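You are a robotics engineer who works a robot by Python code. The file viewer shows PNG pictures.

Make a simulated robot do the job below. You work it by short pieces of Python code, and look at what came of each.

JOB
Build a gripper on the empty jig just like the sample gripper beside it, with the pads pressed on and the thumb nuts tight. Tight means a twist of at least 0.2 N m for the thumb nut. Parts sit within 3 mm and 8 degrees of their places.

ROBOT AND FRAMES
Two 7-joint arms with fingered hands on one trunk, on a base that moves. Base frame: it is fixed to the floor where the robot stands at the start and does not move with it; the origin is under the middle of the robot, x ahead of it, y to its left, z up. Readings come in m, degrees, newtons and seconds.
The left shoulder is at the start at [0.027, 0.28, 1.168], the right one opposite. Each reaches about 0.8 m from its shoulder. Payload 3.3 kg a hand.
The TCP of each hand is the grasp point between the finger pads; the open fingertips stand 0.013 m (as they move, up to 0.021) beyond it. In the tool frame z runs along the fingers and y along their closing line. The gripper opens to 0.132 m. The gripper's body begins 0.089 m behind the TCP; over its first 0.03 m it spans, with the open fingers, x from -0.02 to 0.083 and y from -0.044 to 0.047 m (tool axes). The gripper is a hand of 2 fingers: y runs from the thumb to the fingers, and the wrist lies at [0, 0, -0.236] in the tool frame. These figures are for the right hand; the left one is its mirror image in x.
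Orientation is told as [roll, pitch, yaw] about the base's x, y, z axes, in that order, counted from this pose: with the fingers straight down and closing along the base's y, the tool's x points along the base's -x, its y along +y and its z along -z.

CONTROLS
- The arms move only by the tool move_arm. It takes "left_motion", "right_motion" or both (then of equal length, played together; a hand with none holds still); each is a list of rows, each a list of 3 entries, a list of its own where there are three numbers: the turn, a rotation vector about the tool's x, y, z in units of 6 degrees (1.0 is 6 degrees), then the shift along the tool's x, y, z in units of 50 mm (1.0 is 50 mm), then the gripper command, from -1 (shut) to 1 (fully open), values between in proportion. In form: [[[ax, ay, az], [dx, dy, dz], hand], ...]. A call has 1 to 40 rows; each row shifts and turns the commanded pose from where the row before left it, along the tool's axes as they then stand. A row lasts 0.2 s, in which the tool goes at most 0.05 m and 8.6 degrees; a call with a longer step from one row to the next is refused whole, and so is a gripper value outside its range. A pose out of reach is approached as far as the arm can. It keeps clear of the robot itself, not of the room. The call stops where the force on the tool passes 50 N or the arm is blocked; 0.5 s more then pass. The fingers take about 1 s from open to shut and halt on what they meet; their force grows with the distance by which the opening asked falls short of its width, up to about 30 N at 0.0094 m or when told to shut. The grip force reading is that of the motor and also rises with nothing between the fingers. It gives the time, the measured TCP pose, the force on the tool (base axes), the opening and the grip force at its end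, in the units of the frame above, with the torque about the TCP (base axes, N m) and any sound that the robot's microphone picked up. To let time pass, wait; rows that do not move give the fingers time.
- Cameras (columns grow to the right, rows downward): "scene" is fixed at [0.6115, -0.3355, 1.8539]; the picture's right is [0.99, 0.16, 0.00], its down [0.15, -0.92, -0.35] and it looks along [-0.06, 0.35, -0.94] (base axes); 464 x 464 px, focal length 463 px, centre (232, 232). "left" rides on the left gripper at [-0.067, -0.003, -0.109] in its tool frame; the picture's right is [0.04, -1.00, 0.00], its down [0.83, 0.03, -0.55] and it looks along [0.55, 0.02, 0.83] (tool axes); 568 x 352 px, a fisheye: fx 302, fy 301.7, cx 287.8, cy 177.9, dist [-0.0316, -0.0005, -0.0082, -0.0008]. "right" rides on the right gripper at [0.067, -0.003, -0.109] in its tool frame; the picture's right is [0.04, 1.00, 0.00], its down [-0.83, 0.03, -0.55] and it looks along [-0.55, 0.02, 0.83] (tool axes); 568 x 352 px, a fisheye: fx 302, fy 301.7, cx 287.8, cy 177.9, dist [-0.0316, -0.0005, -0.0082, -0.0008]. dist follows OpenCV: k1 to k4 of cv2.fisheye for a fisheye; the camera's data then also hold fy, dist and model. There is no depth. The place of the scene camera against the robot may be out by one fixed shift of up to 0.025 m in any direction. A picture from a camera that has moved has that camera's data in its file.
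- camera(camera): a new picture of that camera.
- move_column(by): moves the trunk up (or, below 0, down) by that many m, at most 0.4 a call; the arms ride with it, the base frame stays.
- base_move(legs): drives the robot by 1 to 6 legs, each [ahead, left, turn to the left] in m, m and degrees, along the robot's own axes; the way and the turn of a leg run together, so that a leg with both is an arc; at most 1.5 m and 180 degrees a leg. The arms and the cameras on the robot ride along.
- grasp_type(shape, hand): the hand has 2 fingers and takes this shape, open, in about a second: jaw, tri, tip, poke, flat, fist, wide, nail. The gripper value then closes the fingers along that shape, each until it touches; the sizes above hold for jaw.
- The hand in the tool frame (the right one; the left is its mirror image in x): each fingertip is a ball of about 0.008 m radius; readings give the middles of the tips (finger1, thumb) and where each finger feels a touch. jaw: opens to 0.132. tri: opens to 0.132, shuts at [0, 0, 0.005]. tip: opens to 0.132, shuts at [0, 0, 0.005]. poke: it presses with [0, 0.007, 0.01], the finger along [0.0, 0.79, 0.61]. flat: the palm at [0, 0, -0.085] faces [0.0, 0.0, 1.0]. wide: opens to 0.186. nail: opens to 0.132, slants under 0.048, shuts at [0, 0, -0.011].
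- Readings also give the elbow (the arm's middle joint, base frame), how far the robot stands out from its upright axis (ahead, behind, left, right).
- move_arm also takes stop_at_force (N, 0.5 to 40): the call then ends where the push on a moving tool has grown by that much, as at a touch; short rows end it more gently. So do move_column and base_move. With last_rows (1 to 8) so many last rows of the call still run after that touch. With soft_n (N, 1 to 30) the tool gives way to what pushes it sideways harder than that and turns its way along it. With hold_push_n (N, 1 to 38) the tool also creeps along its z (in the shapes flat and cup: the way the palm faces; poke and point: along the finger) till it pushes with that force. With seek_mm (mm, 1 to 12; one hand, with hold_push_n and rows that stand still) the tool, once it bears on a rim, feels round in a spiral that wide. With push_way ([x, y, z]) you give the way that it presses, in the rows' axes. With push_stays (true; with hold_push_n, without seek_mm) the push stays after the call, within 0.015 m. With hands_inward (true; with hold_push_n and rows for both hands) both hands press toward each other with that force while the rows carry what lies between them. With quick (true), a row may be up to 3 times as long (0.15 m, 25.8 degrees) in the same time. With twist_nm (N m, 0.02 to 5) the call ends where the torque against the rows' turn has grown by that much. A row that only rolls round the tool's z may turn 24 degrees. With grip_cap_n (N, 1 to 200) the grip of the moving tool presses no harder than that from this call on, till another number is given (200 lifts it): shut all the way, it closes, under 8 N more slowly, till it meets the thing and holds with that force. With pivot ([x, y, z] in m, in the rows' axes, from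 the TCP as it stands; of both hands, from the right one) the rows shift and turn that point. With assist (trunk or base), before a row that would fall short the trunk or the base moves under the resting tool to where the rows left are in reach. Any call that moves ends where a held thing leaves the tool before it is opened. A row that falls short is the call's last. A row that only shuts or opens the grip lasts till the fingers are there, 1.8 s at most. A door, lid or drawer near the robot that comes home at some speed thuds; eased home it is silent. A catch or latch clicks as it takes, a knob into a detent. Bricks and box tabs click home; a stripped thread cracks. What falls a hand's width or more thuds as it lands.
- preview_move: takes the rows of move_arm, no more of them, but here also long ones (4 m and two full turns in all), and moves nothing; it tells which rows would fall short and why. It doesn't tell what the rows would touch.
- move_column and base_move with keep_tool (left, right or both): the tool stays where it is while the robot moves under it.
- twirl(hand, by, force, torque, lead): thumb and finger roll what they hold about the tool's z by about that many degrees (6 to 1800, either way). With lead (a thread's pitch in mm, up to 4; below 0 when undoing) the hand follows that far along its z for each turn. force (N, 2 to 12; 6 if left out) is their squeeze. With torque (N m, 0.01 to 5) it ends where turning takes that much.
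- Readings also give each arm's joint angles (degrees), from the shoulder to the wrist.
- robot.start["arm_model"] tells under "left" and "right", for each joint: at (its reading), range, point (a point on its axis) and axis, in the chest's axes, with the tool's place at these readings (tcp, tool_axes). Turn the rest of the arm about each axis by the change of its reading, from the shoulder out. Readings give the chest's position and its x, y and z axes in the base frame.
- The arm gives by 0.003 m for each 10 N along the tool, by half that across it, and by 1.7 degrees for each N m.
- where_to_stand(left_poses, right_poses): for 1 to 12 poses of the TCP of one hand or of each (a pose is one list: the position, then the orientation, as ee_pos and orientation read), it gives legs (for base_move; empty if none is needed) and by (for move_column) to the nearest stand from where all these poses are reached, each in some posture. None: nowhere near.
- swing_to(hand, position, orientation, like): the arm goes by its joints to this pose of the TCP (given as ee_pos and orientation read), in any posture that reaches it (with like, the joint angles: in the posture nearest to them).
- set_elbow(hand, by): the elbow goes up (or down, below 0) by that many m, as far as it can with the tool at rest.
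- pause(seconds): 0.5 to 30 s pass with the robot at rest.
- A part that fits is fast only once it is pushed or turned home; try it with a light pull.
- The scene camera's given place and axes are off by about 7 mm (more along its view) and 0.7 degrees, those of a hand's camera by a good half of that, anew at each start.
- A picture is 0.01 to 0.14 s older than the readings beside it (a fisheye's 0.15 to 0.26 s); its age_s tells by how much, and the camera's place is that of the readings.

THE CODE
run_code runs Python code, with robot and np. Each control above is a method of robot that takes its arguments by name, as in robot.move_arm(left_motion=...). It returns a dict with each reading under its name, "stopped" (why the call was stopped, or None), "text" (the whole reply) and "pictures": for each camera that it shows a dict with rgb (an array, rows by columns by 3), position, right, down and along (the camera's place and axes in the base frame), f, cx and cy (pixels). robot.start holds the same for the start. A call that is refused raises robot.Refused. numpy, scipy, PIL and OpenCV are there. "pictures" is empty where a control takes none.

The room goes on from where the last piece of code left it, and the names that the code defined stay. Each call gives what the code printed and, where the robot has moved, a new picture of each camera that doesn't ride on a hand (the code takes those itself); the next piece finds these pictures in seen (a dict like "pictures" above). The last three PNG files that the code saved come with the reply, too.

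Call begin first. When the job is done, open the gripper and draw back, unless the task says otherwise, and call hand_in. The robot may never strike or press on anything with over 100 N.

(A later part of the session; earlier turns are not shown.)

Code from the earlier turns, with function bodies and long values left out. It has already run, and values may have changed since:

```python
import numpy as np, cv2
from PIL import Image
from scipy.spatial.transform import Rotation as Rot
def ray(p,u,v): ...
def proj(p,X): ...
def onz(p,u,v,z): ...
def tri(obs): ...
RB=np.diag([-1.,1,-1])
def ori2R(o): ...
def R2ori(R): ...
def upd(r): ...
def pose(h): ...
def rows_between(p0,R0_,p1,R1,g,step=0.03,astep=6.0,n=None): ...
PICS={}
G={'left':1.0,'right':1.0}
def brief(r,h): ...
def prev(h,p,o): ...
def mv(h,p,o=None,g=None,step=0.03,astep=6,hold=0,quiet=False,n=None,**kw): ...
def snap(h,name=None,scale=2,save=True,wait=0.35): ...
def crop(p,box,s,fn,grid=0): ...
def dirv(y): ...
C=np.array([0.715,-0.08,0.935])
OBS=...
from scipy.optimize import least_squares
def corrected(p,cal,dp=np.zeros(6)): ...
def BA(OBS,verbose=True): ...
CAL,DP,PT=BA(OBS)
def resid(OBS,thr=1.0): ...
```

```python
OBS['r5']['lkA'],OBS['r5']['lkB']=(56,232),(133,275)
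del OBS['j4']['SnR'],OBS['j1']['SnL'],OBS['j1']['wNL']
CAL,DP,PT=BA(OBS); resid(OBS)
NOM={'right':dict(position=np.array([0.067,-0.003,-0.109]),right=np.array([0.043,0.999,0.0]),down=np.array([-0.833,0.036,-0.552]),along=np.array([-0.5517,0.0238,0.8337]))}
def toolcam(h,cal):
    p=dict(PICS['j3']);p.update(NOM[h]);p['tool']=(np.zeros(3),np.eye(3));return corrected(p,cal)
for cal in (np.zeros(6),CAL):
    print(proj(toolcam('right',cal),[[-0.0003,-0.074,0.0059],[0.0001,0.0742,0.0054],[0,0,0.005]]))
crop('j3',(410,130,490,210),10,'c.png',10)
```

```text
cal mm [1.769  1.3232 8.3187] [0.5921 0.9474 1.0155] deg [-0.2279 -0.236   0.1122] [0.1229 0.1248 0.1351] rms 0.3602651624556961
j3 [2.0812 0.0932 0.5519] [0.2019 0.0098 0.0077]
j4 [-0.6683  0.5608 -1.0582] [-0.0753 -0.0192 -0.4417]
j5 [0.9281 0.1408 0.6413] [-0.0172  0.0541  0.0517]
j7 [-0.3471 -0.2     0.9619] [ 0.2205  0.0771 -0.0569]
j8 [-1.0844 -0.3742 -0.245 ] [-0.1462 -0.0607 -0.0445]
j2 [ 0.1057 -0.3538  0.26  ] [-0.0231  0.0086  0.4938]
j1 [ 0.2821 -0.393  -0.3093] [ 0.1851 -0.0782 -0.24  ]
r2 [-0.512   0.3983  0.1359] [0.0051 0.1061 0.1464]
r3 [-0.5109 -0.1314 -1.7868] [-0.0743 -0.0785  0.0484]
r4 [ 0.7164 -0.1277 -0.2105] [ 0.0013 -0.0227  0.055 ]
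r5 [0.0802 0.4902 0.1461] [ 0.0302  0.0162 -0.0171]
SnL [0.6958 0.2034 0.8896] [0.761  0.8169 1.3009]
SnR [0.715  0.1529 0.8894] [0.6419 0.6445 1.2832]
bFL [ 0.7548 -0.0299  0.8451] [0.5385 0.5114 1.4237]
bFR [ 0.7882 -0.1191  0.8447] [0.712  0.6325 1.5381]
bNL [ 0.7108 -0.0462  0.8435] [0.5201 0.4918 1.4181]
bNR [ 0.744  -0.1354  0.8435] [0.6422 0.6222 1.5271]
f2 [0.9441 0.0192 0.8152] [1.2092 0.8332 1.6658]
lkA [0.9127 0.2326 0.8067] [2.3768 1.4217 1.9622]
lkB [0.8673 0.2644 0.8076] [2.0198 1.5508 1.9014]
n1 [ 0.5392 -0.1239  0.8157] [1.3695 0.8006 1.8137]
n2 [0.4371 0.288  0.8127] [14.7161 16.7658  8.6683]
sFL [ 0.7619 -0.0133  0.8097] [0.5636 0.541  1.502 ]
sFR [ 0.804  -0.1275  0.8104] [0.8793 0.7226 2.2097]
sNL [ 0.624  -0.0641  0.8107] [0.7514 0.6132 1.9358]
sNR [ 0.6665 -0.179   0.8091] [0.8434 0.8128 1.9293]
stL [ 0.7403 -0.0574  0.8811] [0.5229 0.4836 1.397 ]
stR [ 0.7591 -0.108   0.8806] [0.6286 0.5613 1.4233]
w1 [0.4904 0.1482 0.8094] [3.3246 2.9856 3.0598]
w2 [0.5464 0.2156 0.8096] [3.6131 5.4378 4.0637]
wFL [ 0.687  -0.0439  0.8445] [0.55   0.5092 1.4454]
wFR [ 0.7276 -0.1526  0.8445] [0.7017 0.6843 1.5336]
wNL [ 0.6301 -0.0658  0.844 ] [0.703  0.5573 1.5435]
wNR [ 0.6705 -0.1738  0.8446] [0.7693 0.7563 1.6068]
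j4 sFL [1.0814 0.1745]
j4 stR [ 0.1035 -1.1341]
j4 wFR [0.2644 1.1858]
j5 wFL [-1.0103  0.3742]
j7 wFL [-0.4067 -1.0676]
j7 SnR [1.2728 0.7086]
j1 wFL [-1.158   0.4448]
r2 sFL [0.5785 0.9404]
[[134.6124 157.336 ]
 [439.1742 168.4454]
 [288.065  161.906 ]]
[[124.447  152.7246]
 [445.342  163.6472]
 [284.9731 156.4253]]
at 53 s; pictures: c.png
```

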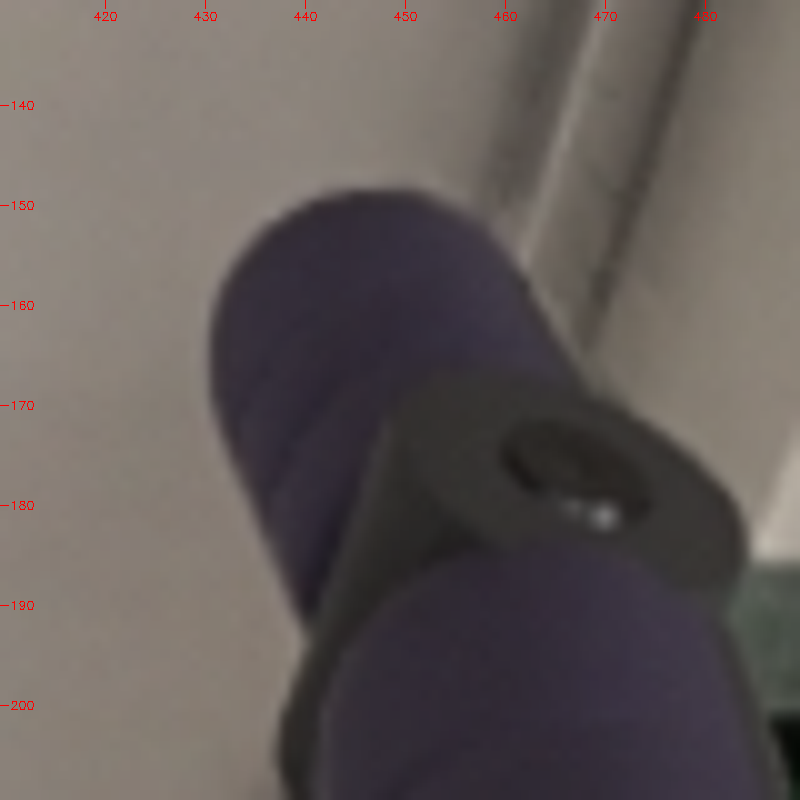

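```python
TIPOBS=[([0,-0.0745,0.0054],(120.3,153.5)),([0,0.0743,0.0054],(446.7,164.7))]
def BA(OBS,verbose=True):
    pics=list(OBS); pts=sorted({k for o in OBS.values() for k in o})
    pts=[k for k in pts if sum(k in o for o in OBS.values())>=2]
    X0=np.array([tri([(PICS[n],o[k][0]/2-.25,o[k][1]/2-.25) for n,o in OBS.items() if k in o])[0] for k in pts])
    def res(x):
        cal=x[:6];D=x[6:6+6*len(pics)].reshape(-1,6);X=x[6+6*len(pics):].reshape(-1,3)
        out=[cal[:3]/np.array([0.004,0.004,0.008]),cal[3:]/0.006,(D[:,:3]/0.0008).ravel(),(D[:,3:]/0.003).ravel()]
        out.append(((proj(toolcam('right',cal),[t[0] for t in TIPOBS])-np.array([t[1] for t in TIPOBS]))/0.8).ravel())
        for i,n in enumerate(pics):
            q=corrected(PICS[n],cal,D[i]);ks=[k for k in OBS[n] if k in pts]
            uv=proj(q,X[[pts.index(k) for k in ks]])
            out.append(((uv-(np.array([OBS[n][k] for k in ks])/2-.25))/0.5).ravel())
        return np.concatenate(out)
    s=least_squares(res,np.concatenate([np.zeros(6+6*len(pics)),X0.ravel()]),x_scale=0.001,loss='soft_l1')
    x=s.x;cov=np.linalg.inv(s.jac.T@s.jac);sd=np.sqrt(np.diag(cov))
    X=x[6+6*len(pics):].reshape(-1,3);D=x[6:6+6*len(pics)].reshape(-1,6)
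    if verbose:
        print('cal mm',x[:3]*1e3,sd[:3]*1e3,'deg',np.degrees(x[3:6]),np.degrees(sd[3:6]),'rms',np.sqrt(np.mean(s.fun[6+6*len(pics):]**2))*0.5)
        for i,k in enumerate(pts):print(k,X[i],sd[6+6*len(pics)+3*i:][:3]*1e3)
    return x[:6],dict(zip(pics,D)),dict(zip(pts,X))
CAL,DP,PT=BA(OBS)
print(proj(toolcam('right',CAL),[t[0] for t in TIPOBS]))
CALS={'right':CAL,'left':np.zeros(6)}
def cam(n):
    p=PICS[n] if isinstance(n,str) else n
    return corrected(p,CALS[p['hand']],DP.get(n,np.zeros(6)) if isinstance(n,str) else np.zeros(6))
def ortho(n,c,z,yaw=20.3,half=(0.07,0.07),res=0.00015,fn=None,grid=0.01):
    # image up = direction yaw, image left = left of it
    q=cam(n); a=dirv(yaw); l=dirv(yaw+90)
    H=int(2*half[0]/res);W=int(2*half[1]/res)
    ii,jj=np.mgrid[0:H,0:W]
    X=np.array([c[0],c[1],z])+((H/2-ii)*res)[...,None]*a+((W/2-jj)*res)[...,None]*l
    uv=proj(q,X.reshape(-1,3)).reshape(H,W,2).astype(np.float32)
    im=cv2.remap(np.ascontiguousarray(q['rgb']),uv[...,0],uv[...,1],cv2.INTER_CUBIC)
    if grid:
        ov=im.copy()
        for k in range(-30,31):
            y=int(round(H/2-k*grid/res));x=int(round(W/2-k*grid/res))
            if 0<=y<H: cv2.line(ov,(0,y),(W,y),(0,200,255),1);cv2.putText(im,str(int(round(k*grid*1000))),(2,y-2),0,0.4,(255,0,0),1)
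            if 0<=x<W: cv2.line(ov,(x,0),(x,H),(0,200,255),1);cv2.putText(im,str(int(round(k*grid*1000))),(x+2,12),0,0.4,(255,0,0),1)
        im=cv2.addWeighted(im,0.75,ov,0.25,0)
    if fn: Image.fromarray(im).save(fn)
    return im
JC=(PT['stL']+PT['stR'])/2; SC=(PT['SnL']+PT['SnR'])/2
d=PT['stL']-PT['stR'];print('jig yaw',np.degrees(np.arctan2(d[1],d[0]))-90,np.linalg.norm(d));d=PT['SnL']-PT['SnR'];print('sample yaw',np.degrees(np.arctan2(d[1],d[0]))-90,np.linalg.norm(d))
for a,b in [('sNL','sFL'),('sNR','sFR'),('bNL','bFL'),('wNL','wFL')]:
    d=PT[b]-PT[a];print(np.degrees(np.arctan2(d[1],d[0])),np.linalg.norm(d))
ortho('j8',JC-0.04*dirv(20.3),0.845,fn='o1.png');
ortho('r2',SC-0.04*dirv(20.3),0.857,fn='o2.png');
```

```text
cal mm [1.9715 0.8641 9.6085] [0.4697 0.3699 0.561 ] deg [-0.2041 -0.2378  0.1232] [0.1212 0.1199 0.1134] rms 0.3598559804407124
SnL [0.6958 0.2035 0.8886] [0.712  0.7805 0.7514]
SnR [0.7151 0.1531 0.8883] [0.6066 0.6038 0.6924]
bFL [ 0.7548 -0.0297  0.844 ] [0.5046 0.4709 0.8378]
bFR [ 0.788  -0.1187  0.8436] [0.6778 0.5888 1.0185]
bNL [ 0.7109 -0.0459  0.8426] [0.4597 0.4604 0.8478]
bNR [ 0.744  -0.1349  0.8425] [0.5774 0.5881 0.9878]
f2 [0.9439 0.0194 0.8141] [1.2116 0.7646 1.1762]
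lkA [0.9121 0.2325 0.8058] [2.3106 1.3638 1.6522]
lkB [0.8669 0.2641 0.8067] [1.971  1.4936 1.6052]
n1 [ 0.5395 -0.1235  0.8148] [1.2754 0.77   1.3639]
n2 [0.4359 0.2899 0.8107] [14.8088 16.8412  8.5654]
sFL [ 0.7619 -0.013   0.8087] [0.5327 0.4983 0.9223]
sFR [ 0.8039 -0.1271  0.8094] [0.8541 0.6773 1.8736]
sNL [ 0.6241 -0.0637  0.8098] [0.6671 0.5862 1.5342]
sNR [ 0.6665 -0.1784  0.8082] [0.7431 0.7898 1.5127]
stL [ 0.7403 -0.0571  0.8801] [0.4734 0.4456 0.7936]
stR [ 0.759  -0.1076  0.8796] [0.5767 0.5191 0.8478]
w1 [0.4902 0.1489 0.808 ] [3.2381 2.8636 2.6731]
w2 [0.5462 0.2164 0.8082] [3.5663 5.3206 3.7821]
wFL [ 0.6871 -0.0436  0.8435] [0.4801 0.4784 0.8765]
wFR [ 0.7276 -0.1521  0.8435] [0.623  0.654  1.0525]
wNL [ 0.6302 -0.0655  0.8431] [0.6107 0.5298 1.0119]
wNR [ 0.6706 -0.1733  0.8437] [0.6631 0.7319 1.1017]
[[121.2181 153.6487]
 [446.4297 164.807 ]]
jig yaw 20.378297368431305 0.05387498895215475
sample yaw 20.912233917820288 0.05389555861778502
20.225810516150357 0.146822478825011
20.518317679019066 0.1466139517034657
20.33300767411041 0.04685070610205413
21.05939599813761 0.06094646629494228
at 53 s; pictures: o1.png, o2.png
```

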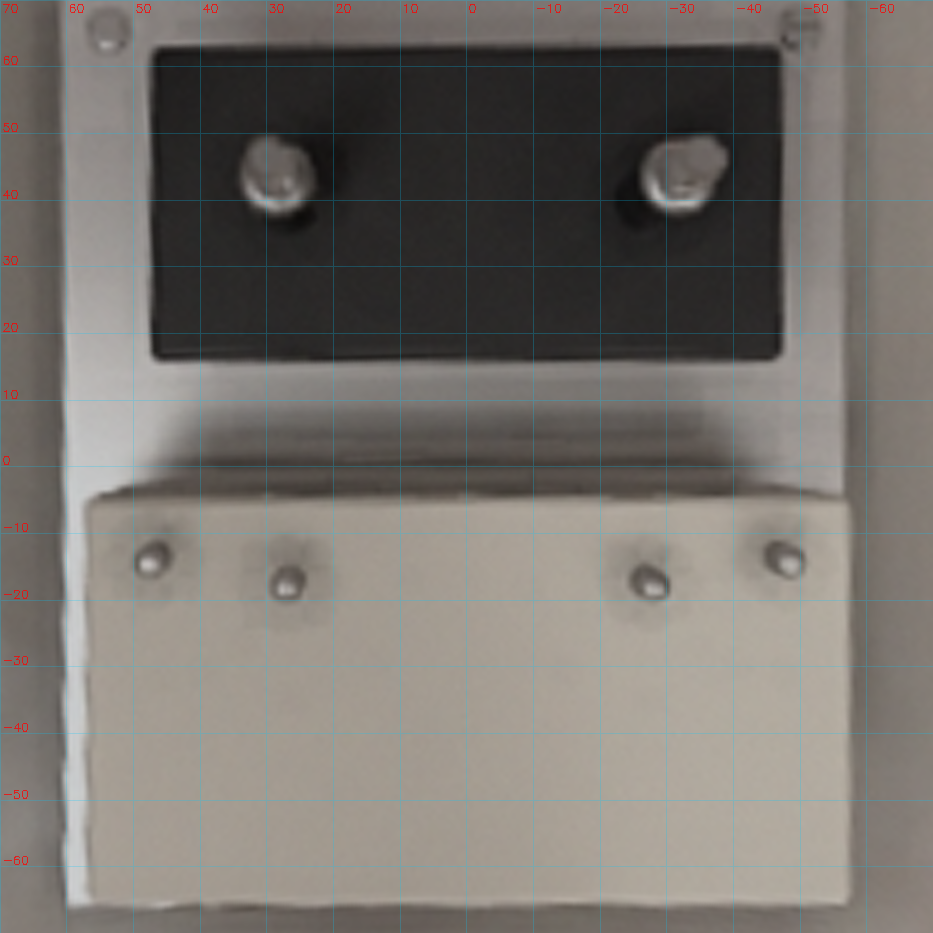

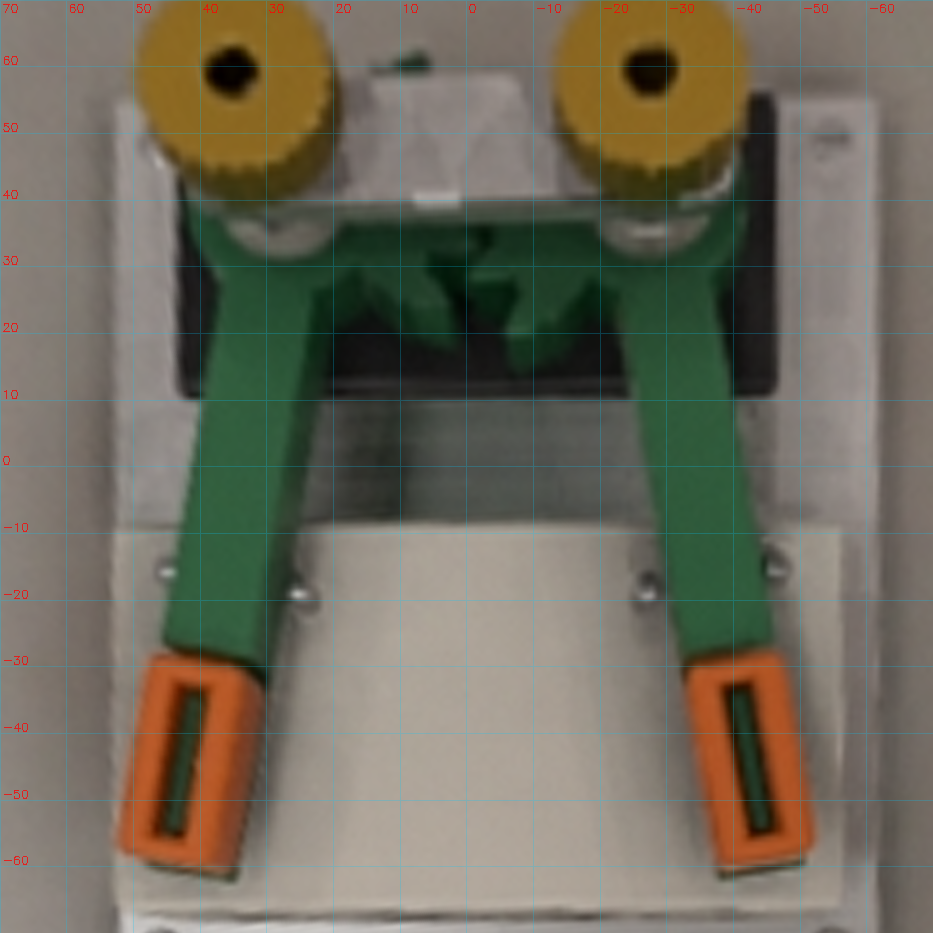

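```python
def rel(h,dp,rv=(0,0,0),g=None,step=0.03,hold=0,quiet=False,n=None,**kw):
    # relative move: dp and rv (degrees) in base axes
    p0,R0_=pose(h)
    return mv(h,p0+np.array(dp,float),Rot.from_rotvec(np.radians(rv)).as_matrix()@R0_,g=g,step=step,hold=hold,quiet=quiet,n=n,**kw)
r=mv('right',[0.66,-0.03,0.96],[0,0,37],quiet=True)
r=mv('right',[0.535,0.04,0.90],[0,0,37]); snap('right','f1a')
r=mv('right',[0.535,0.04,0.86],[0,0,37]); snap('right','f1b')
ortho('f1b',[0.535,0.04],0.815,yaw=37,fn='o1.png');
```

```text
t=57.0 pos=[0.5351, 0.0367, 0.8995] ori=[0.1, 0.2, 37.3] F=[0.4, -0.6, -1.0] T=[0.01, 0.0, 0.0] open=0.1321 ff=0.1 stopped=None right joints allow a turn about the tool's z of: [60.0, -290.0]
t=57.9 pos=[0.5348, 0.0423, 0.8615] ori=[0.0, 0.2, 37.3] F=[0.5, 0.4, 1.3] T=[0.0, -0.02, 0.03] open=0.1321 ff=0.1 stopped=None right joints allow a turn about the tool's z of: [60.0, -290.0]
at 58 s; pictures: scene, f1a.png, f1b.png, o1.png
```

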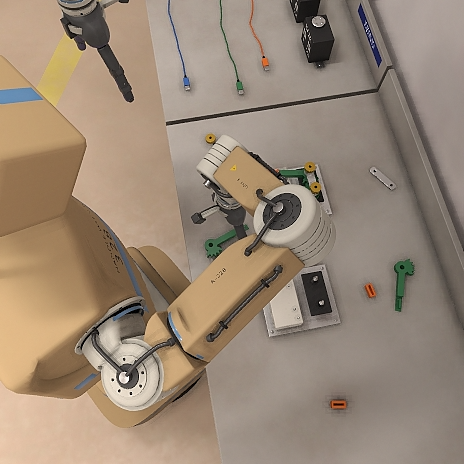

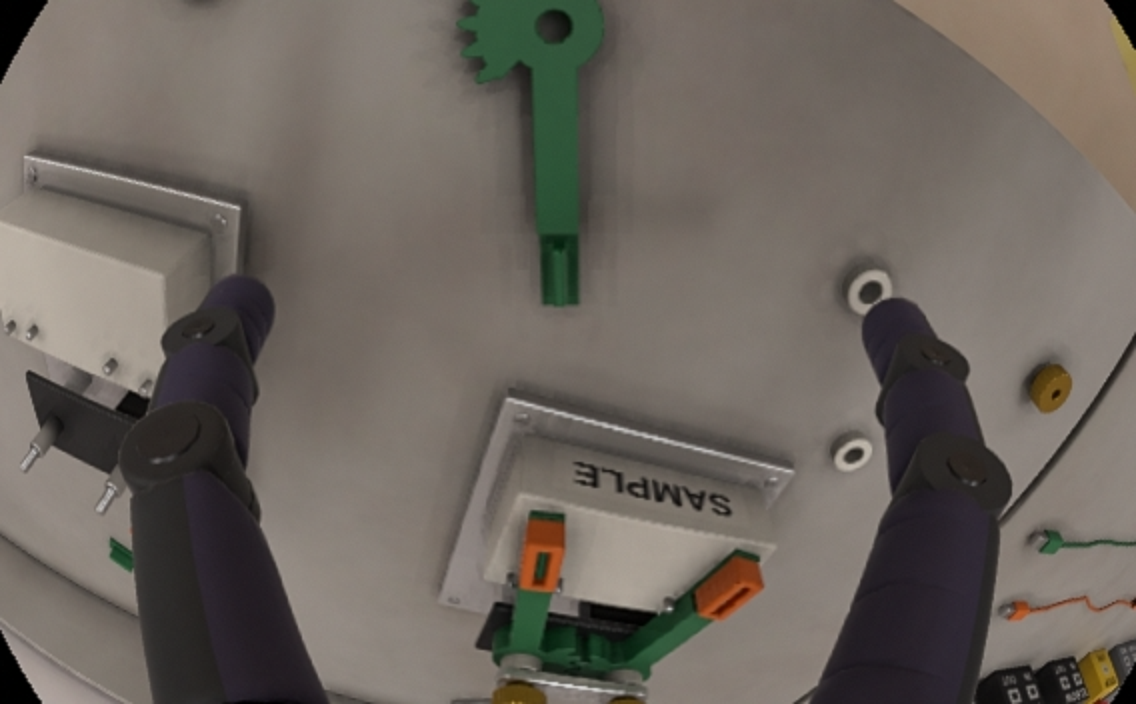

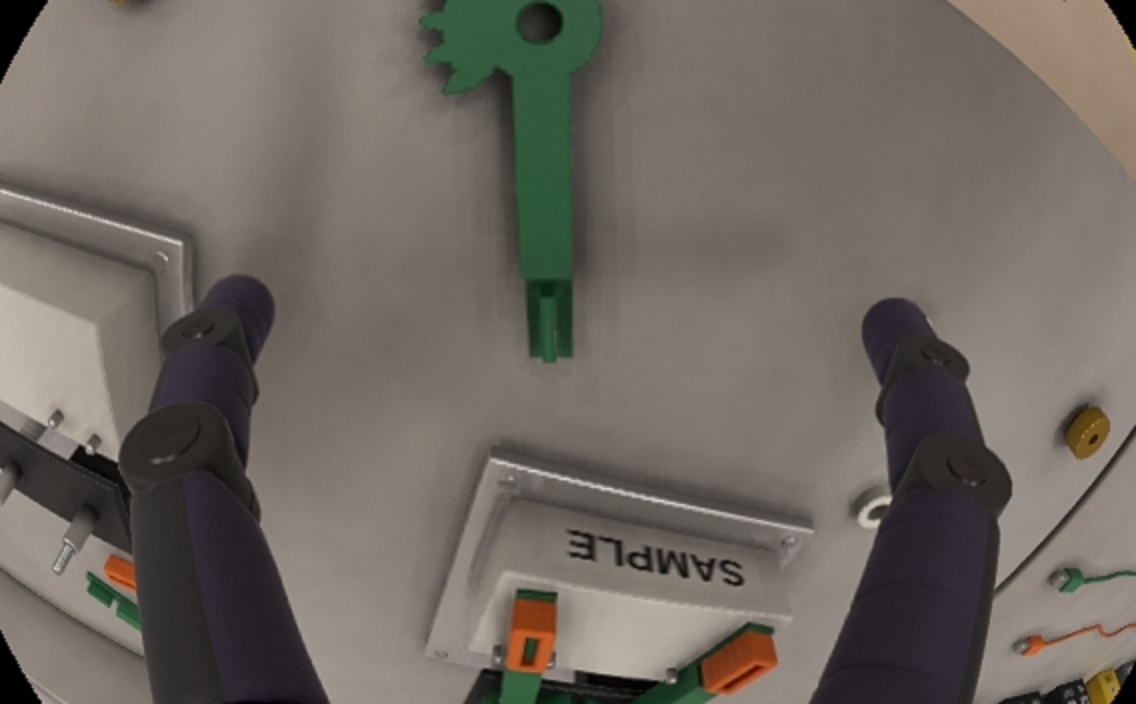

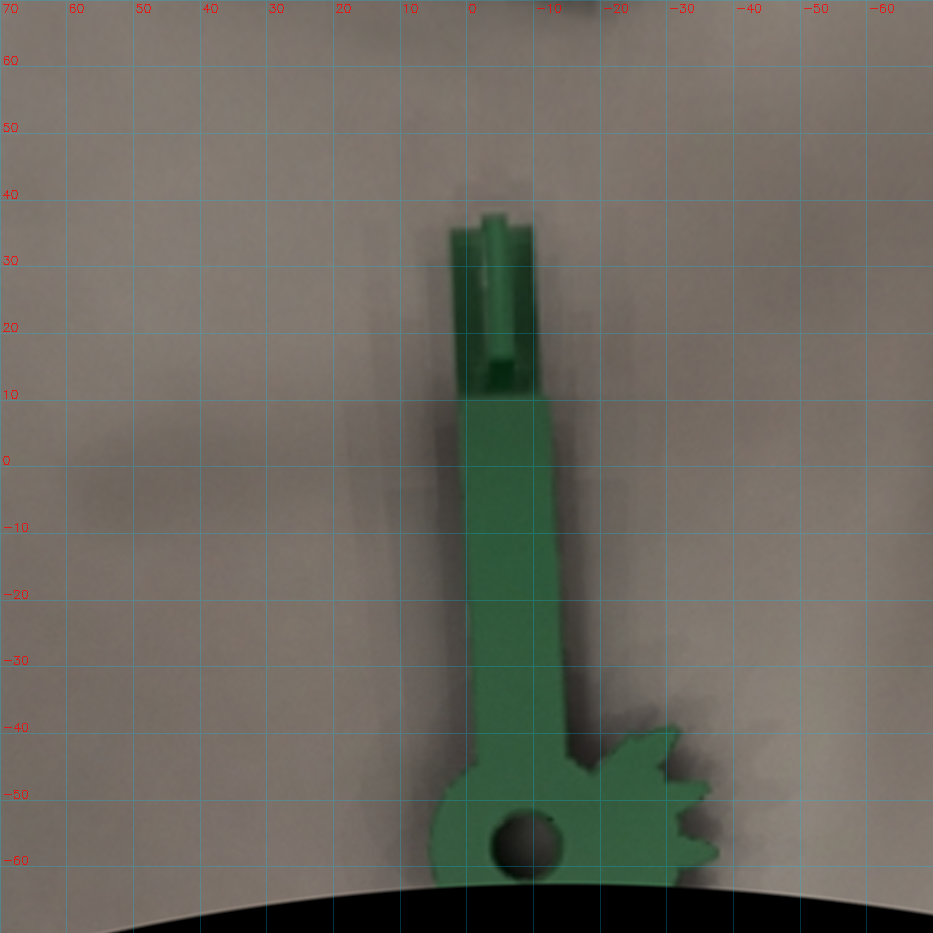

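```python
def gval(w): return w/0.132*2-1
def grip(h,g,rows=1,quiet=False,**kw):
    G[h]=g
    r=upd(robot.move_arm(**{h+'_motion':[[[0,0,0],[0,0,0],float(g)]]*rows},**kw))
    if not quiet: brief(r,h); print(r[h+'_fingertips'])
    return r
def loc(n,X,Y,z):  # from 2x picture coordinates
    return onz(cam(n),X/2-.25,Y/2-.25,z)
print(tri([(cam('f1a'),553/2-.25,26/2-.25),(cam('f1b'),539/2-.25,22/2-.25),(cam('j4'),857/2-.25,501/2-.25)]))
c=np.array([0.535,0.04,0])
hole=c-0.0568*dirv(37)-0.009*dirv(127); end=c+0.0105*dirv(37)-0.0055*dirv(127)
d=end-hole; y1=np.degrees(np.arctan2(d[1],d[0])); print(hole,y1)
g1=hole+0.033*dirv(y1)
r=mv('right',[g1[0],g1[1],0.85],[0,0,y1],g=gval(0.028),hold=4); print(r['right_fingertips'])
snap('right','f1c'); ortho('f1c',g1,0.814,yaw=y1,fn='o1.png',half=(0.07,0.05));
```

```text
(array([ 0.4958, -0.0019,  0.8143]), [0.0010478254187837072, 0.0010372883367095276, 2.066931698002035e-05])
[ 0.4951 -0.0014  0.    ] 39.97703908922259
t=59.3 pos=[0.52, 0.0204, 0.8484] ori=[-0.3, -0.3, 39.9] F=[-0.4, -0.2, -1.2] T=[-0.03, 0.01, -0.01] open=0.0557 ff=0.1 stopped=None right joints allow a turn about the tool's z of: [60.0, -290.0]
[[-0.0006, 0.0311, 0.0058], [0.0004, -0.0427, 0.0053]]
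at 60 s; pictures: scene, f1c.png, o1.png
```

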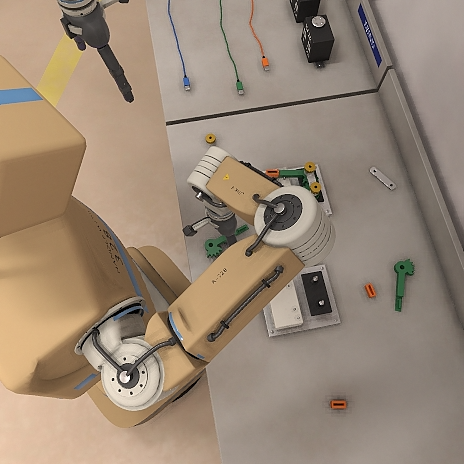

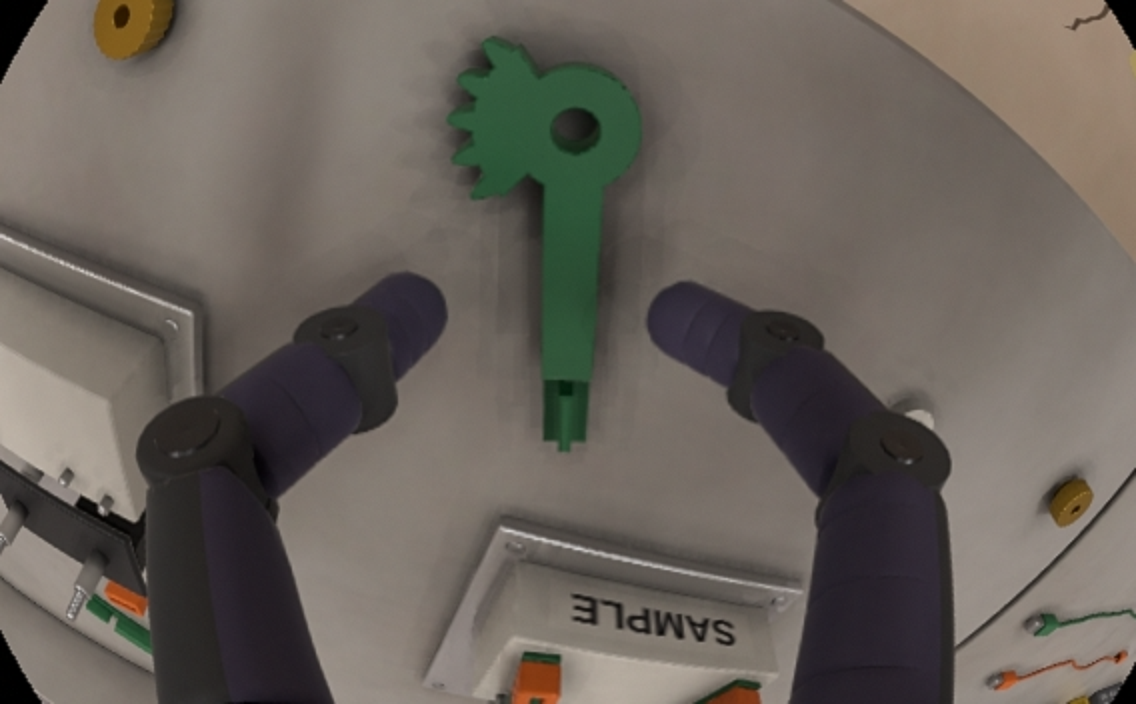

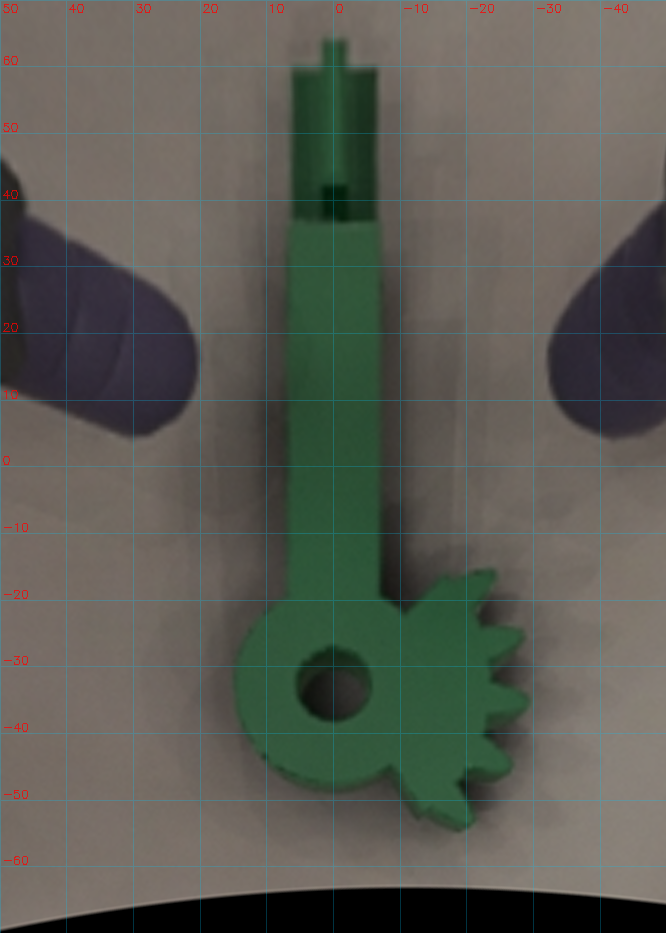

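```python
r=grip('right',gval(0.028),rows=3)
r=rel('right',[0,0,-0.024],step=0.01)
snap('right','f1d')
r=rel('right',[0,0,-0.014],step=0.001,stop_at_force=2); print(r['right_fingertips'])
snap('right','f1e')
```

```text
t=60.5 pos=[0.52, 0.0204, 0.8484] ori=[-0.3, -0.2, 39.9] F=[-0.4, 0.0, 0.1] T=[0.02, 0.0, 0.02] open=0.0272 ff=0.1 stopped=None right joints allow a turn about the tool's z of: [60.0, -290.0]
[[-0.0003, 0.0222, 0.0055], [-0.0001, -0.0231, 0.0051]]
t=61.5 pos=[0.5206, 0.0199, 0.8238] ori=[-0.3, -0.2, 39.8] F=[0.4, 0.0, 0.5] T=[0.03, 0.0, -0.03] open=0.0272 ff=0.1 stopped=None right joints allow a turn about the tool's z of: [60.0, -290.0]
t=64.3 pos=[0.5208, 0.0194, 0.814] ori=[-0.3, -0.2, 39.8] F=[-0.4, 0.5, 1.4] T=[-0.01, 0.03, -0.01] open=0.0278 ff=0.1 stopped=stopped in row 11 (right hand): the force on the tool changed by as much as was asked; the commanded pose now lies on the row's line, as far along as the tool got right joints allow a turn about the tool's z of: [60.0, -290.0] stopped in row 11 (right hand): the force on the tool changed by as much as was asked; the commanded pose now lies on the row's line, as far along as the tool got right_touch: [[0.0028, 0.0215, 0.0144], -]
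[[-0.0005, 0.0223, 0.0049], [-0.0001, -0.0231, 0.0051]]
at 64 s; pictures: scene, f1d.png, f1e.png
```

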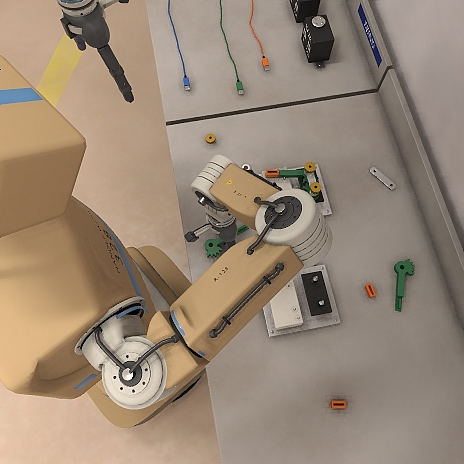

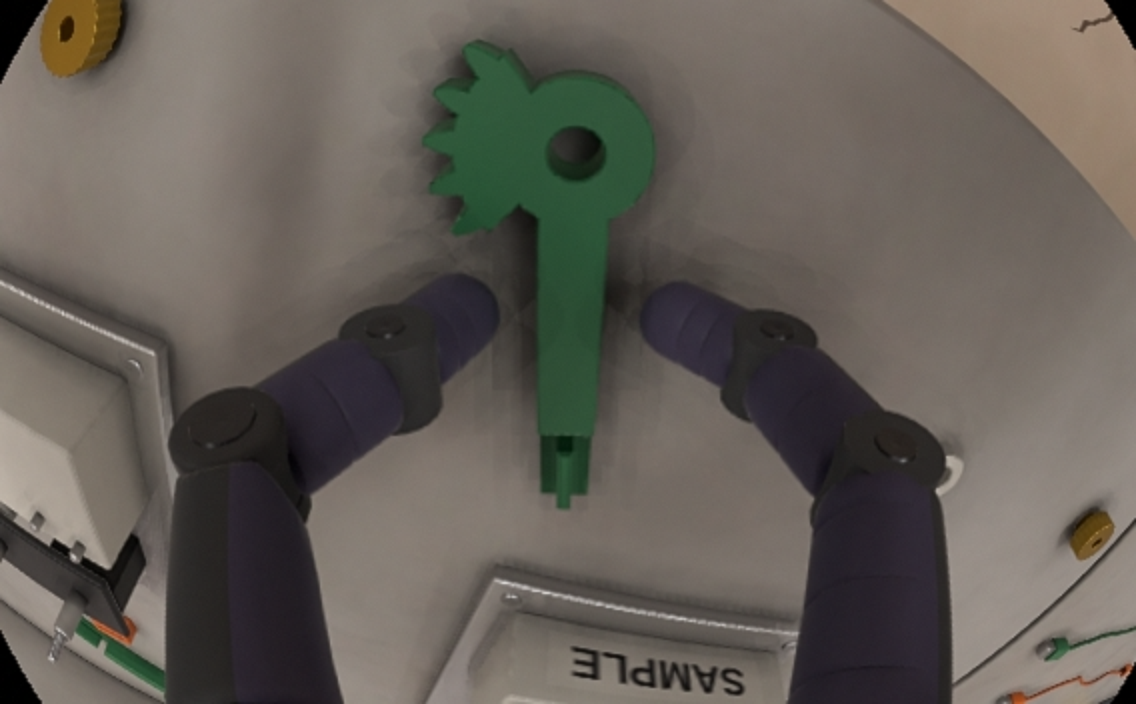

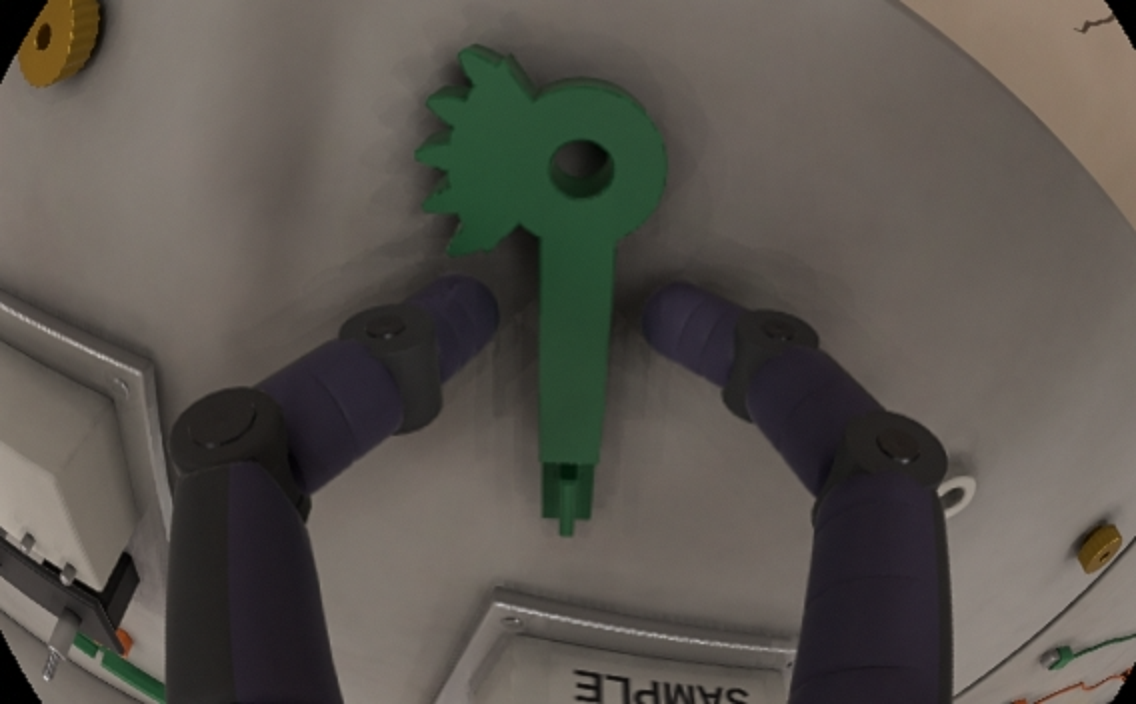

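```python
def brief(r,h):
    s=f"t={r.get('time')} pos={r[h+'_ee_pos']} ori={r[h+'_orientation']} F={r[h+'_ft_force']} T={r[h+'_wrist_torque']} open={r[h+'_opening']} ff={r[h+'_finger_force']}"
    extra=[l for l in r['text'].split('\n') if not any(l.startswith(k) for k in ['time','left_','right_','trunk travel','robot x','stands out','chest ','right joints allow','left joints allow'])]
    extra+=[l for l in r['text'].split('\n') if l.startswith(h+'_') and ('touch' in l or 'mean' in l)]
    print(s,'|'.join(extra))
r=rel('right',0.0007*dirv(y1+90)+[0,0,0.001])
r=grip('right',gval(0.018),rows=3)
r=grip('right',-1,rows=2,grip_cap_n=6)
r=grip('right',-1,rows=3,grip_cap_n=20)
snap('right','f1f')
r=rel('right',[0,0,0.03],step=0.006,hold=2)
snap('right','f1g')
```

```text
t=64.7 pos=[0.5208, 0.0195, 0.8162] ori=[-0.3, -0.2, 39.8] F=[0.4, -0.4, 0.0] T=[-0.04, 0.01, 0.03] open=0.0278 ff=0.0 
t=66.2 pos=[0.5206, 0.0189, 0.816] ori=[-0.3, -0.3, 40.0] F=[-0.6, -0.9, 1.0] T=[-0.01, 0.01, -0.01] open=0.0168 ff=1.3 right_mean force: [-0.02, -0.04, 0.66]|right_touch: [[0.0, 0.0055, 0.0038], [-0.0008, -0.008, 0.0041]]
[[0.0002, 0.0133, 0.0035], [-0.0006, -0.016, 0.0042]]
t=66.8 pos=[0.5206, 0.0186, 0.8153] ori=[-0.3, -0.4, 39.8] F=[-0.6, 0.2, -0.1] T=[-0.01, -0.03, -0.02] open=0.015 ff=5.8 right_mean force: [0.15, -0.07, 0.09]|right_touch: [[-0.0005, 0.0064, 0.0045], [-0.0001, -0.0074, 0.0035]]
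[[-0.0003, 0.0118, 0.0041], [-0.0006, -0.0148, 0.0043]]
t=67.7 pos=[0.5206, 0.0185, 0.8153] ori=[-0.3, -0.3, 39.9] F=[0.0, 0.9, -0.7] T=[-0.02, -0.03, 0.05] open=0.0138 ff=19.9 right_mean force: [0.17, 0.14, 0.28]|right_touch: [[0.0005, 0.0054, 0.0048], [0.0006, -0.0081, 0.0043]]
[[-0.0007, 0.0113, 0.0038], [-0.0004, -0.0126, 0.0038]]
t=69.4 pos=[0.5196, 0.021, 0.845] ori=[-0.3, -0.3, 39.8] F=[-0.8, 0.0, 0.2] T=[-0.02, 0.06, 0.01] open=0.0138 ff=20.1 right_mean force: [-0.12, -0.1, -0.3]|right_touch: [[-0.0006, 0.0065, 0.0039], [0.0, -0.0084, 0.0042]]
at 69 s; pictures: scene, f1f.png, f1g.png
```

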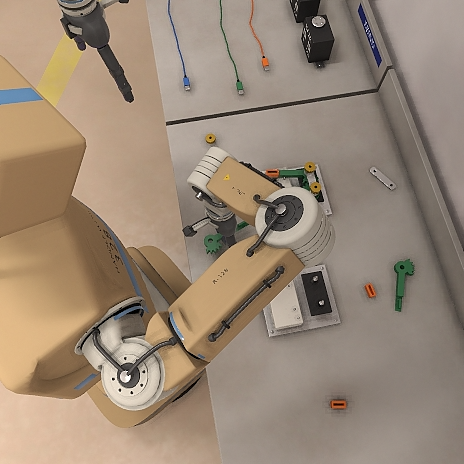

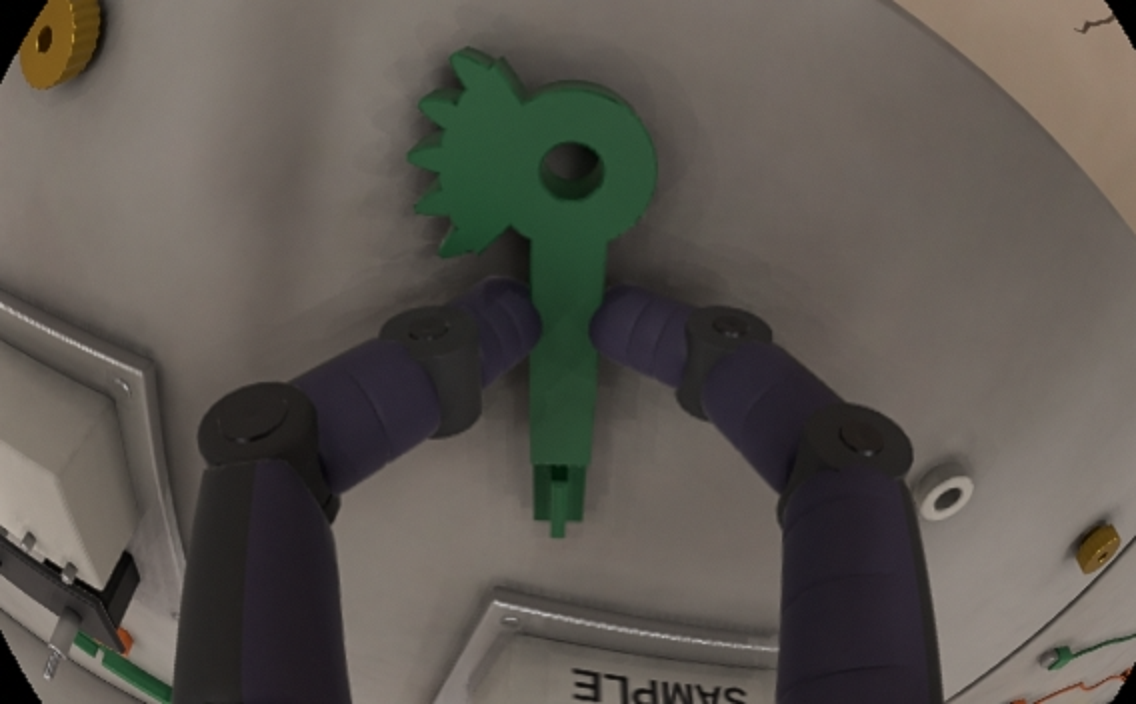

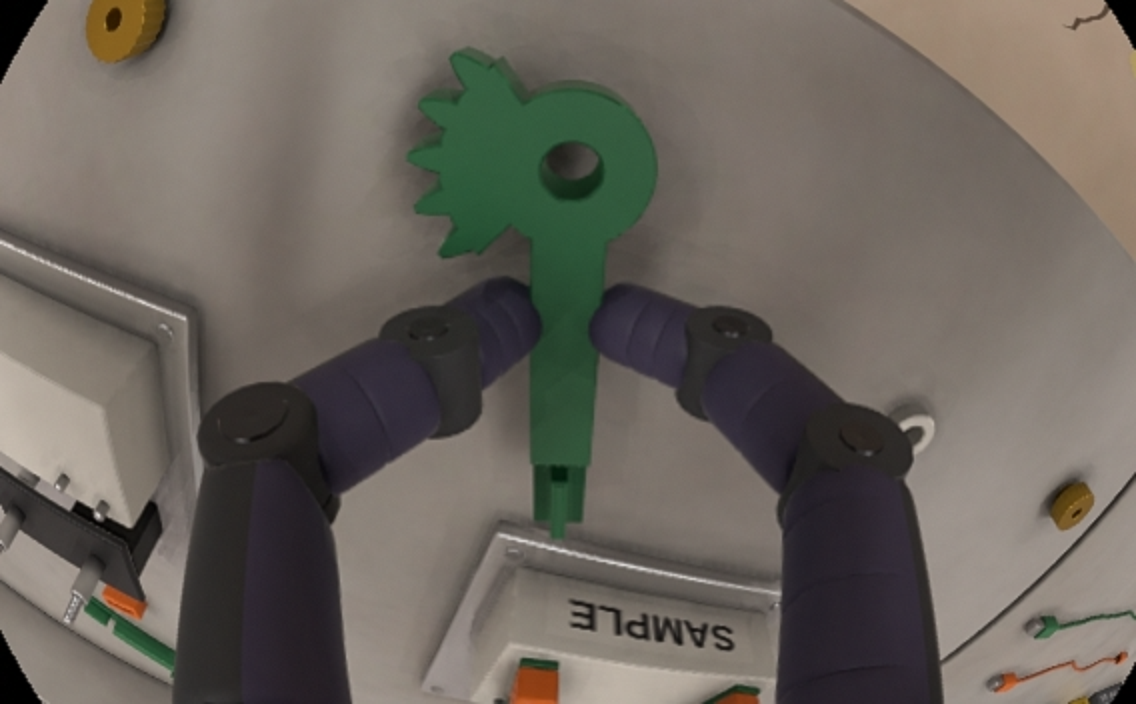

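```python
def hcam(n):
    # camera in the hand frame (x ahead, y left, z up from the TCP)
    p=PICS[n] if isinstance(n,str) else n
    q=toolcam(p['hand'],CALS[p['hand']]); q['rgb']=p['rgb']
    for k in ('position','right','down','along'): q[k]=RB@q[k]
    return q
def ortho(n,c,z,yaw=20.4,half=(0.07,0.07),res=0.00015,fn=None,grid=0.01,hand=False,q=None):
    if q is None: q=hcam(n) if hand else cam(n)
    a=dirv(yaw); l=dirv(yaw+90)
    H=int(round(2*half[0]/res));W=int(round(2*half[1]/res))
    ii,jj=np.mgrid[0:H,0:W]
    X=np.array([c[0],c[1],z])+((H/2-ii)*res)[...,None]*a+((W/2-jj)*res)[...,None]*l
    uv=proj(q,X.reshape(-1,3)).reshape(H,W,2).astype(np.float32)
    im=cv2.remap(np.ascontiguousarray(q['rgb']),uv[...,0],uv[...,1],cv2.INTER_CUBIC)
    if grid:
        ov=im.copy()
        for k in range(-60,61):
            y=int(round(H/2-k*grid/res));x=int(round(W/2-k*grid/res))
            if 0<=y<H: cv2.line(ov,(0,y),(W,y),(0,200,255),1);cv2.putText(im,str(int(round(k*grid*1000))),(2,y-2),0,0.4,(255,0,0),1)
            if 0<=x<W: cv2.line(ov,(x,0),(x,H),(0,200,255),1);cv2.putText(im,str(int(round(k*grid*1000))),(x+2,12),0,0.4,(255,0,0),1)
        im=cv2.addWeighted(im,0.75,ov,0.25,0)
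    if fn: Image.fromarray(im).save(fn)
    return im
ortho('f1g',[0,0],-0.0013,yaw=0,hand=True,half=(0.07,0.04),res=0.0001,grid=0.005,fn='o1.png')
r=rel('right',[0,0,0.085])
JY=20.4
tR=PT['stR']+0.033*dirv(JY+190); print(tR)
r=mv('right',[0.62,-0.05,0.93],[0,0,125])
print(prev('right',[tR[0],tR[1],0.925],[0,0,JY+190])['text'])
```

```text
t=70.5 pos=[0.5212, 0.0189, 0.9297] ori=[-0.3, -0.3, 39.8] F=[0.9, 0.9, 0.1] T=[0.02, 0.02, 0.01] open=0.0138 ff=20.7 right_touch: [[0.0001, 0.0058, 0.0039], [-0.0002, -0.0073, 0.0033]]
[ 0.7306 -0.1243  0.8796]
t=74.5 pos=[0.6191, -0.0491, 0.932] ori=[-0.3, -0.3, 124.7] F=[1.0, 0.2, 0.5] T=[0.01, -0.03, 0.01] open=0.0138 ff=20.0 right_touch: [[-0.0003, 0.0063, 0.0038], [-0.0003, -0.0078, 0.004]]
every row is in reach
right fingertips at the last pose, as now bent (base frame): [[0.736, -0.133, 0.92], [0.723, -0.112, 0.92]]
at 75 s; pictures: scene, o1.png
```

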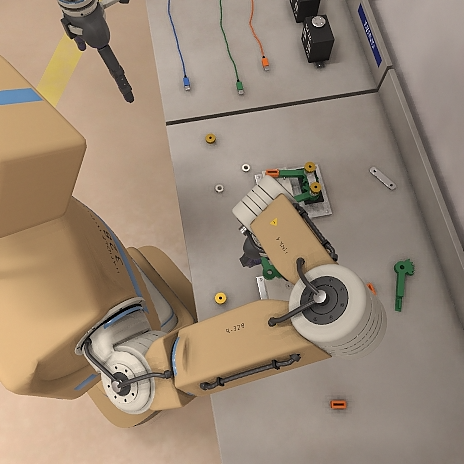

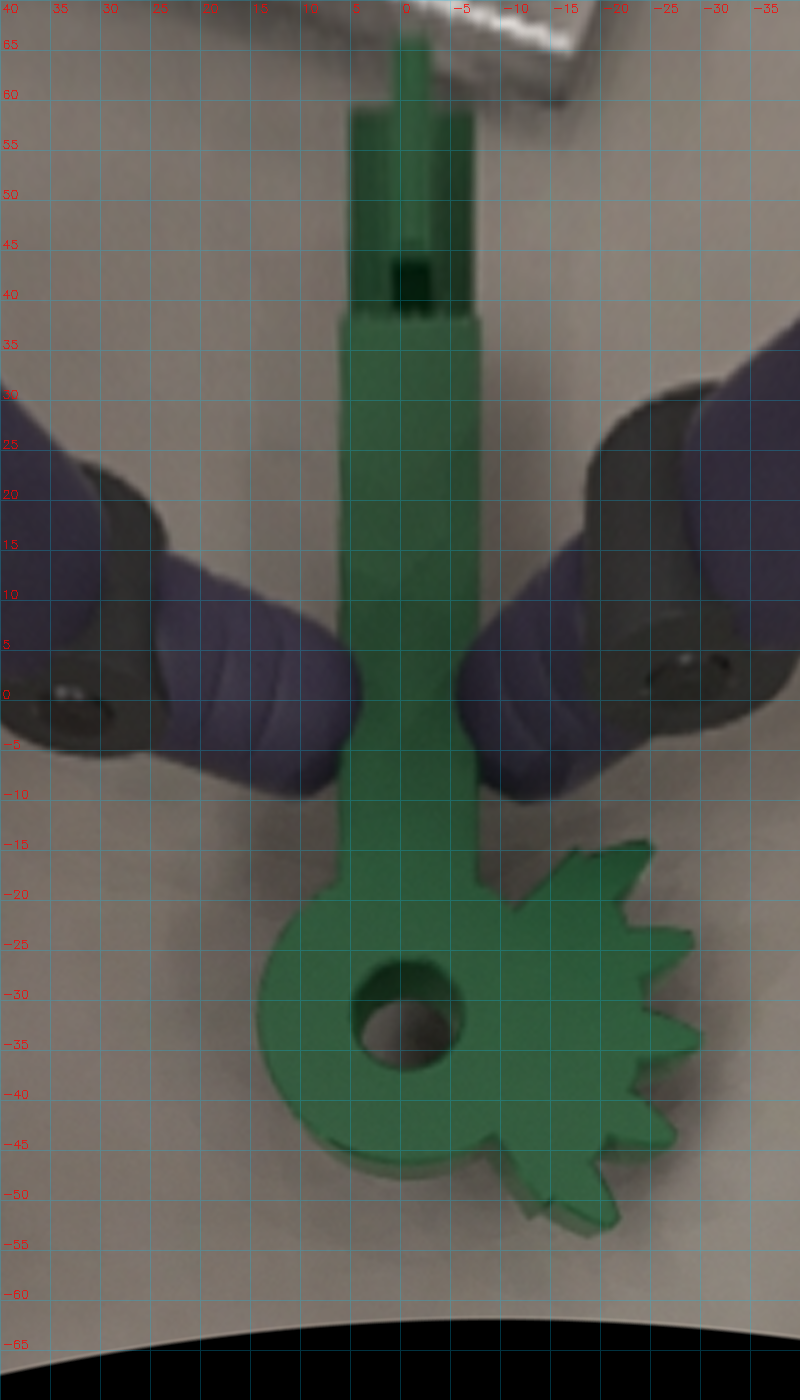

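```python
H1=np.array([-0.0314,-0.0008,0])
def hand2w(v,yaw): return v[0]*dirv(yaw)+v[1]*dirv(yaw+90)+np.array([0,0,v[2]])
yR=JY+190+0.15
tR=PT['stR']-hand2w(H1,yR)
r=mv('right',[tR[0],tR[1],0.925],[0,0,yR])
r=mv('right',[tR[0],tR[1],0.900],[0,0,yR],step=0.01,hold=2)
snap('right','a1')
def jig(a,l,z): return np.array([JC[0],JC[1],0])+a*dirv(JY)+l*dirv(JY+90)+np.array([0,0,z])
def tojig(X): d=np.array(X)-np.array([JC[0],JC[1],0]); return np.array([d@dirv(JY),d@dirv(JY+90),d[2]])
for k in PT: print(k,tojig(PT[k])*1000)
ortho('a1',JC-0.04*dirv(JY),0.8435,fn='o1.png');
```

```text
t=78.5 pos=[0.7318, -0.1223, 0.9244] ori=[0.0, -0.2, -149.3] F=[0.2, 0.0, -0.1] T=[-0.01, 0.0, -0.01] open=0.013 ff=19.7 right_touch: [[-0.0003, 0.0062, 0.0044], [0.0003, -0.0087, 0.0037]]
t=79.6 pos=[0.7313, -0.1256, 0.8988] ori=[0.0, -0.2, -149.3] F=[0.7, 0.2, 0.3] T=[-0.03, -0.07, 0.01] open=0.013 ff=20.0 right_mean force: [-0.05, 0.59, -0.36]|right_touch: [[0.0, 0.0067, 0.0037], [-0.0004, -0.0087, 0.0047]]
SnL [ 49.1744 286.6702 888.5751]
SnR [ 49.6562 232.7774 888.3076]
bFL [ 23.1716  47.633  844.0421]
bFR [ 23.3253 -47.3987 843.645 ]
bNL [-23.6561  47.6878 842.5761]
bNR [-23.632  -47.2914 842.5238]
f2 [217.5184  27.7015 814.0999]
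lkA [262.034  238.4567 805.8012]
lkB [230.6825 283.9027 806.718 ]
n1 [-211.323    34.7543  814.7554]
n2 [-164.2795  458.2985  810.7224]
sFL [ 35.635   60.7849 808.65  ]
sFR [ 35.2291 -60.7702 809.3714]
sNL [-111.1823   61.2312  809.7996]
sNR [-111.3799  -61.0729  808.2093]
stL [  0.0102  26.9363 880.0808]
stR [ -0.0102 -26.9363 879.5684]
w1 [-162.5258  307.2161  807.9855]
w2 [-86.5523 350.9644 808.1846]
wFL [-45.1372  58.1597 843.4889]
wFR [-44.9437 -57.6516 843.5053]
wNL [-106.0783   57.4583  843.0965]
wNR [-105.8125  -57.6487  843.6549]
at 80 s; pictures: scene, a1.png, o1.png
```

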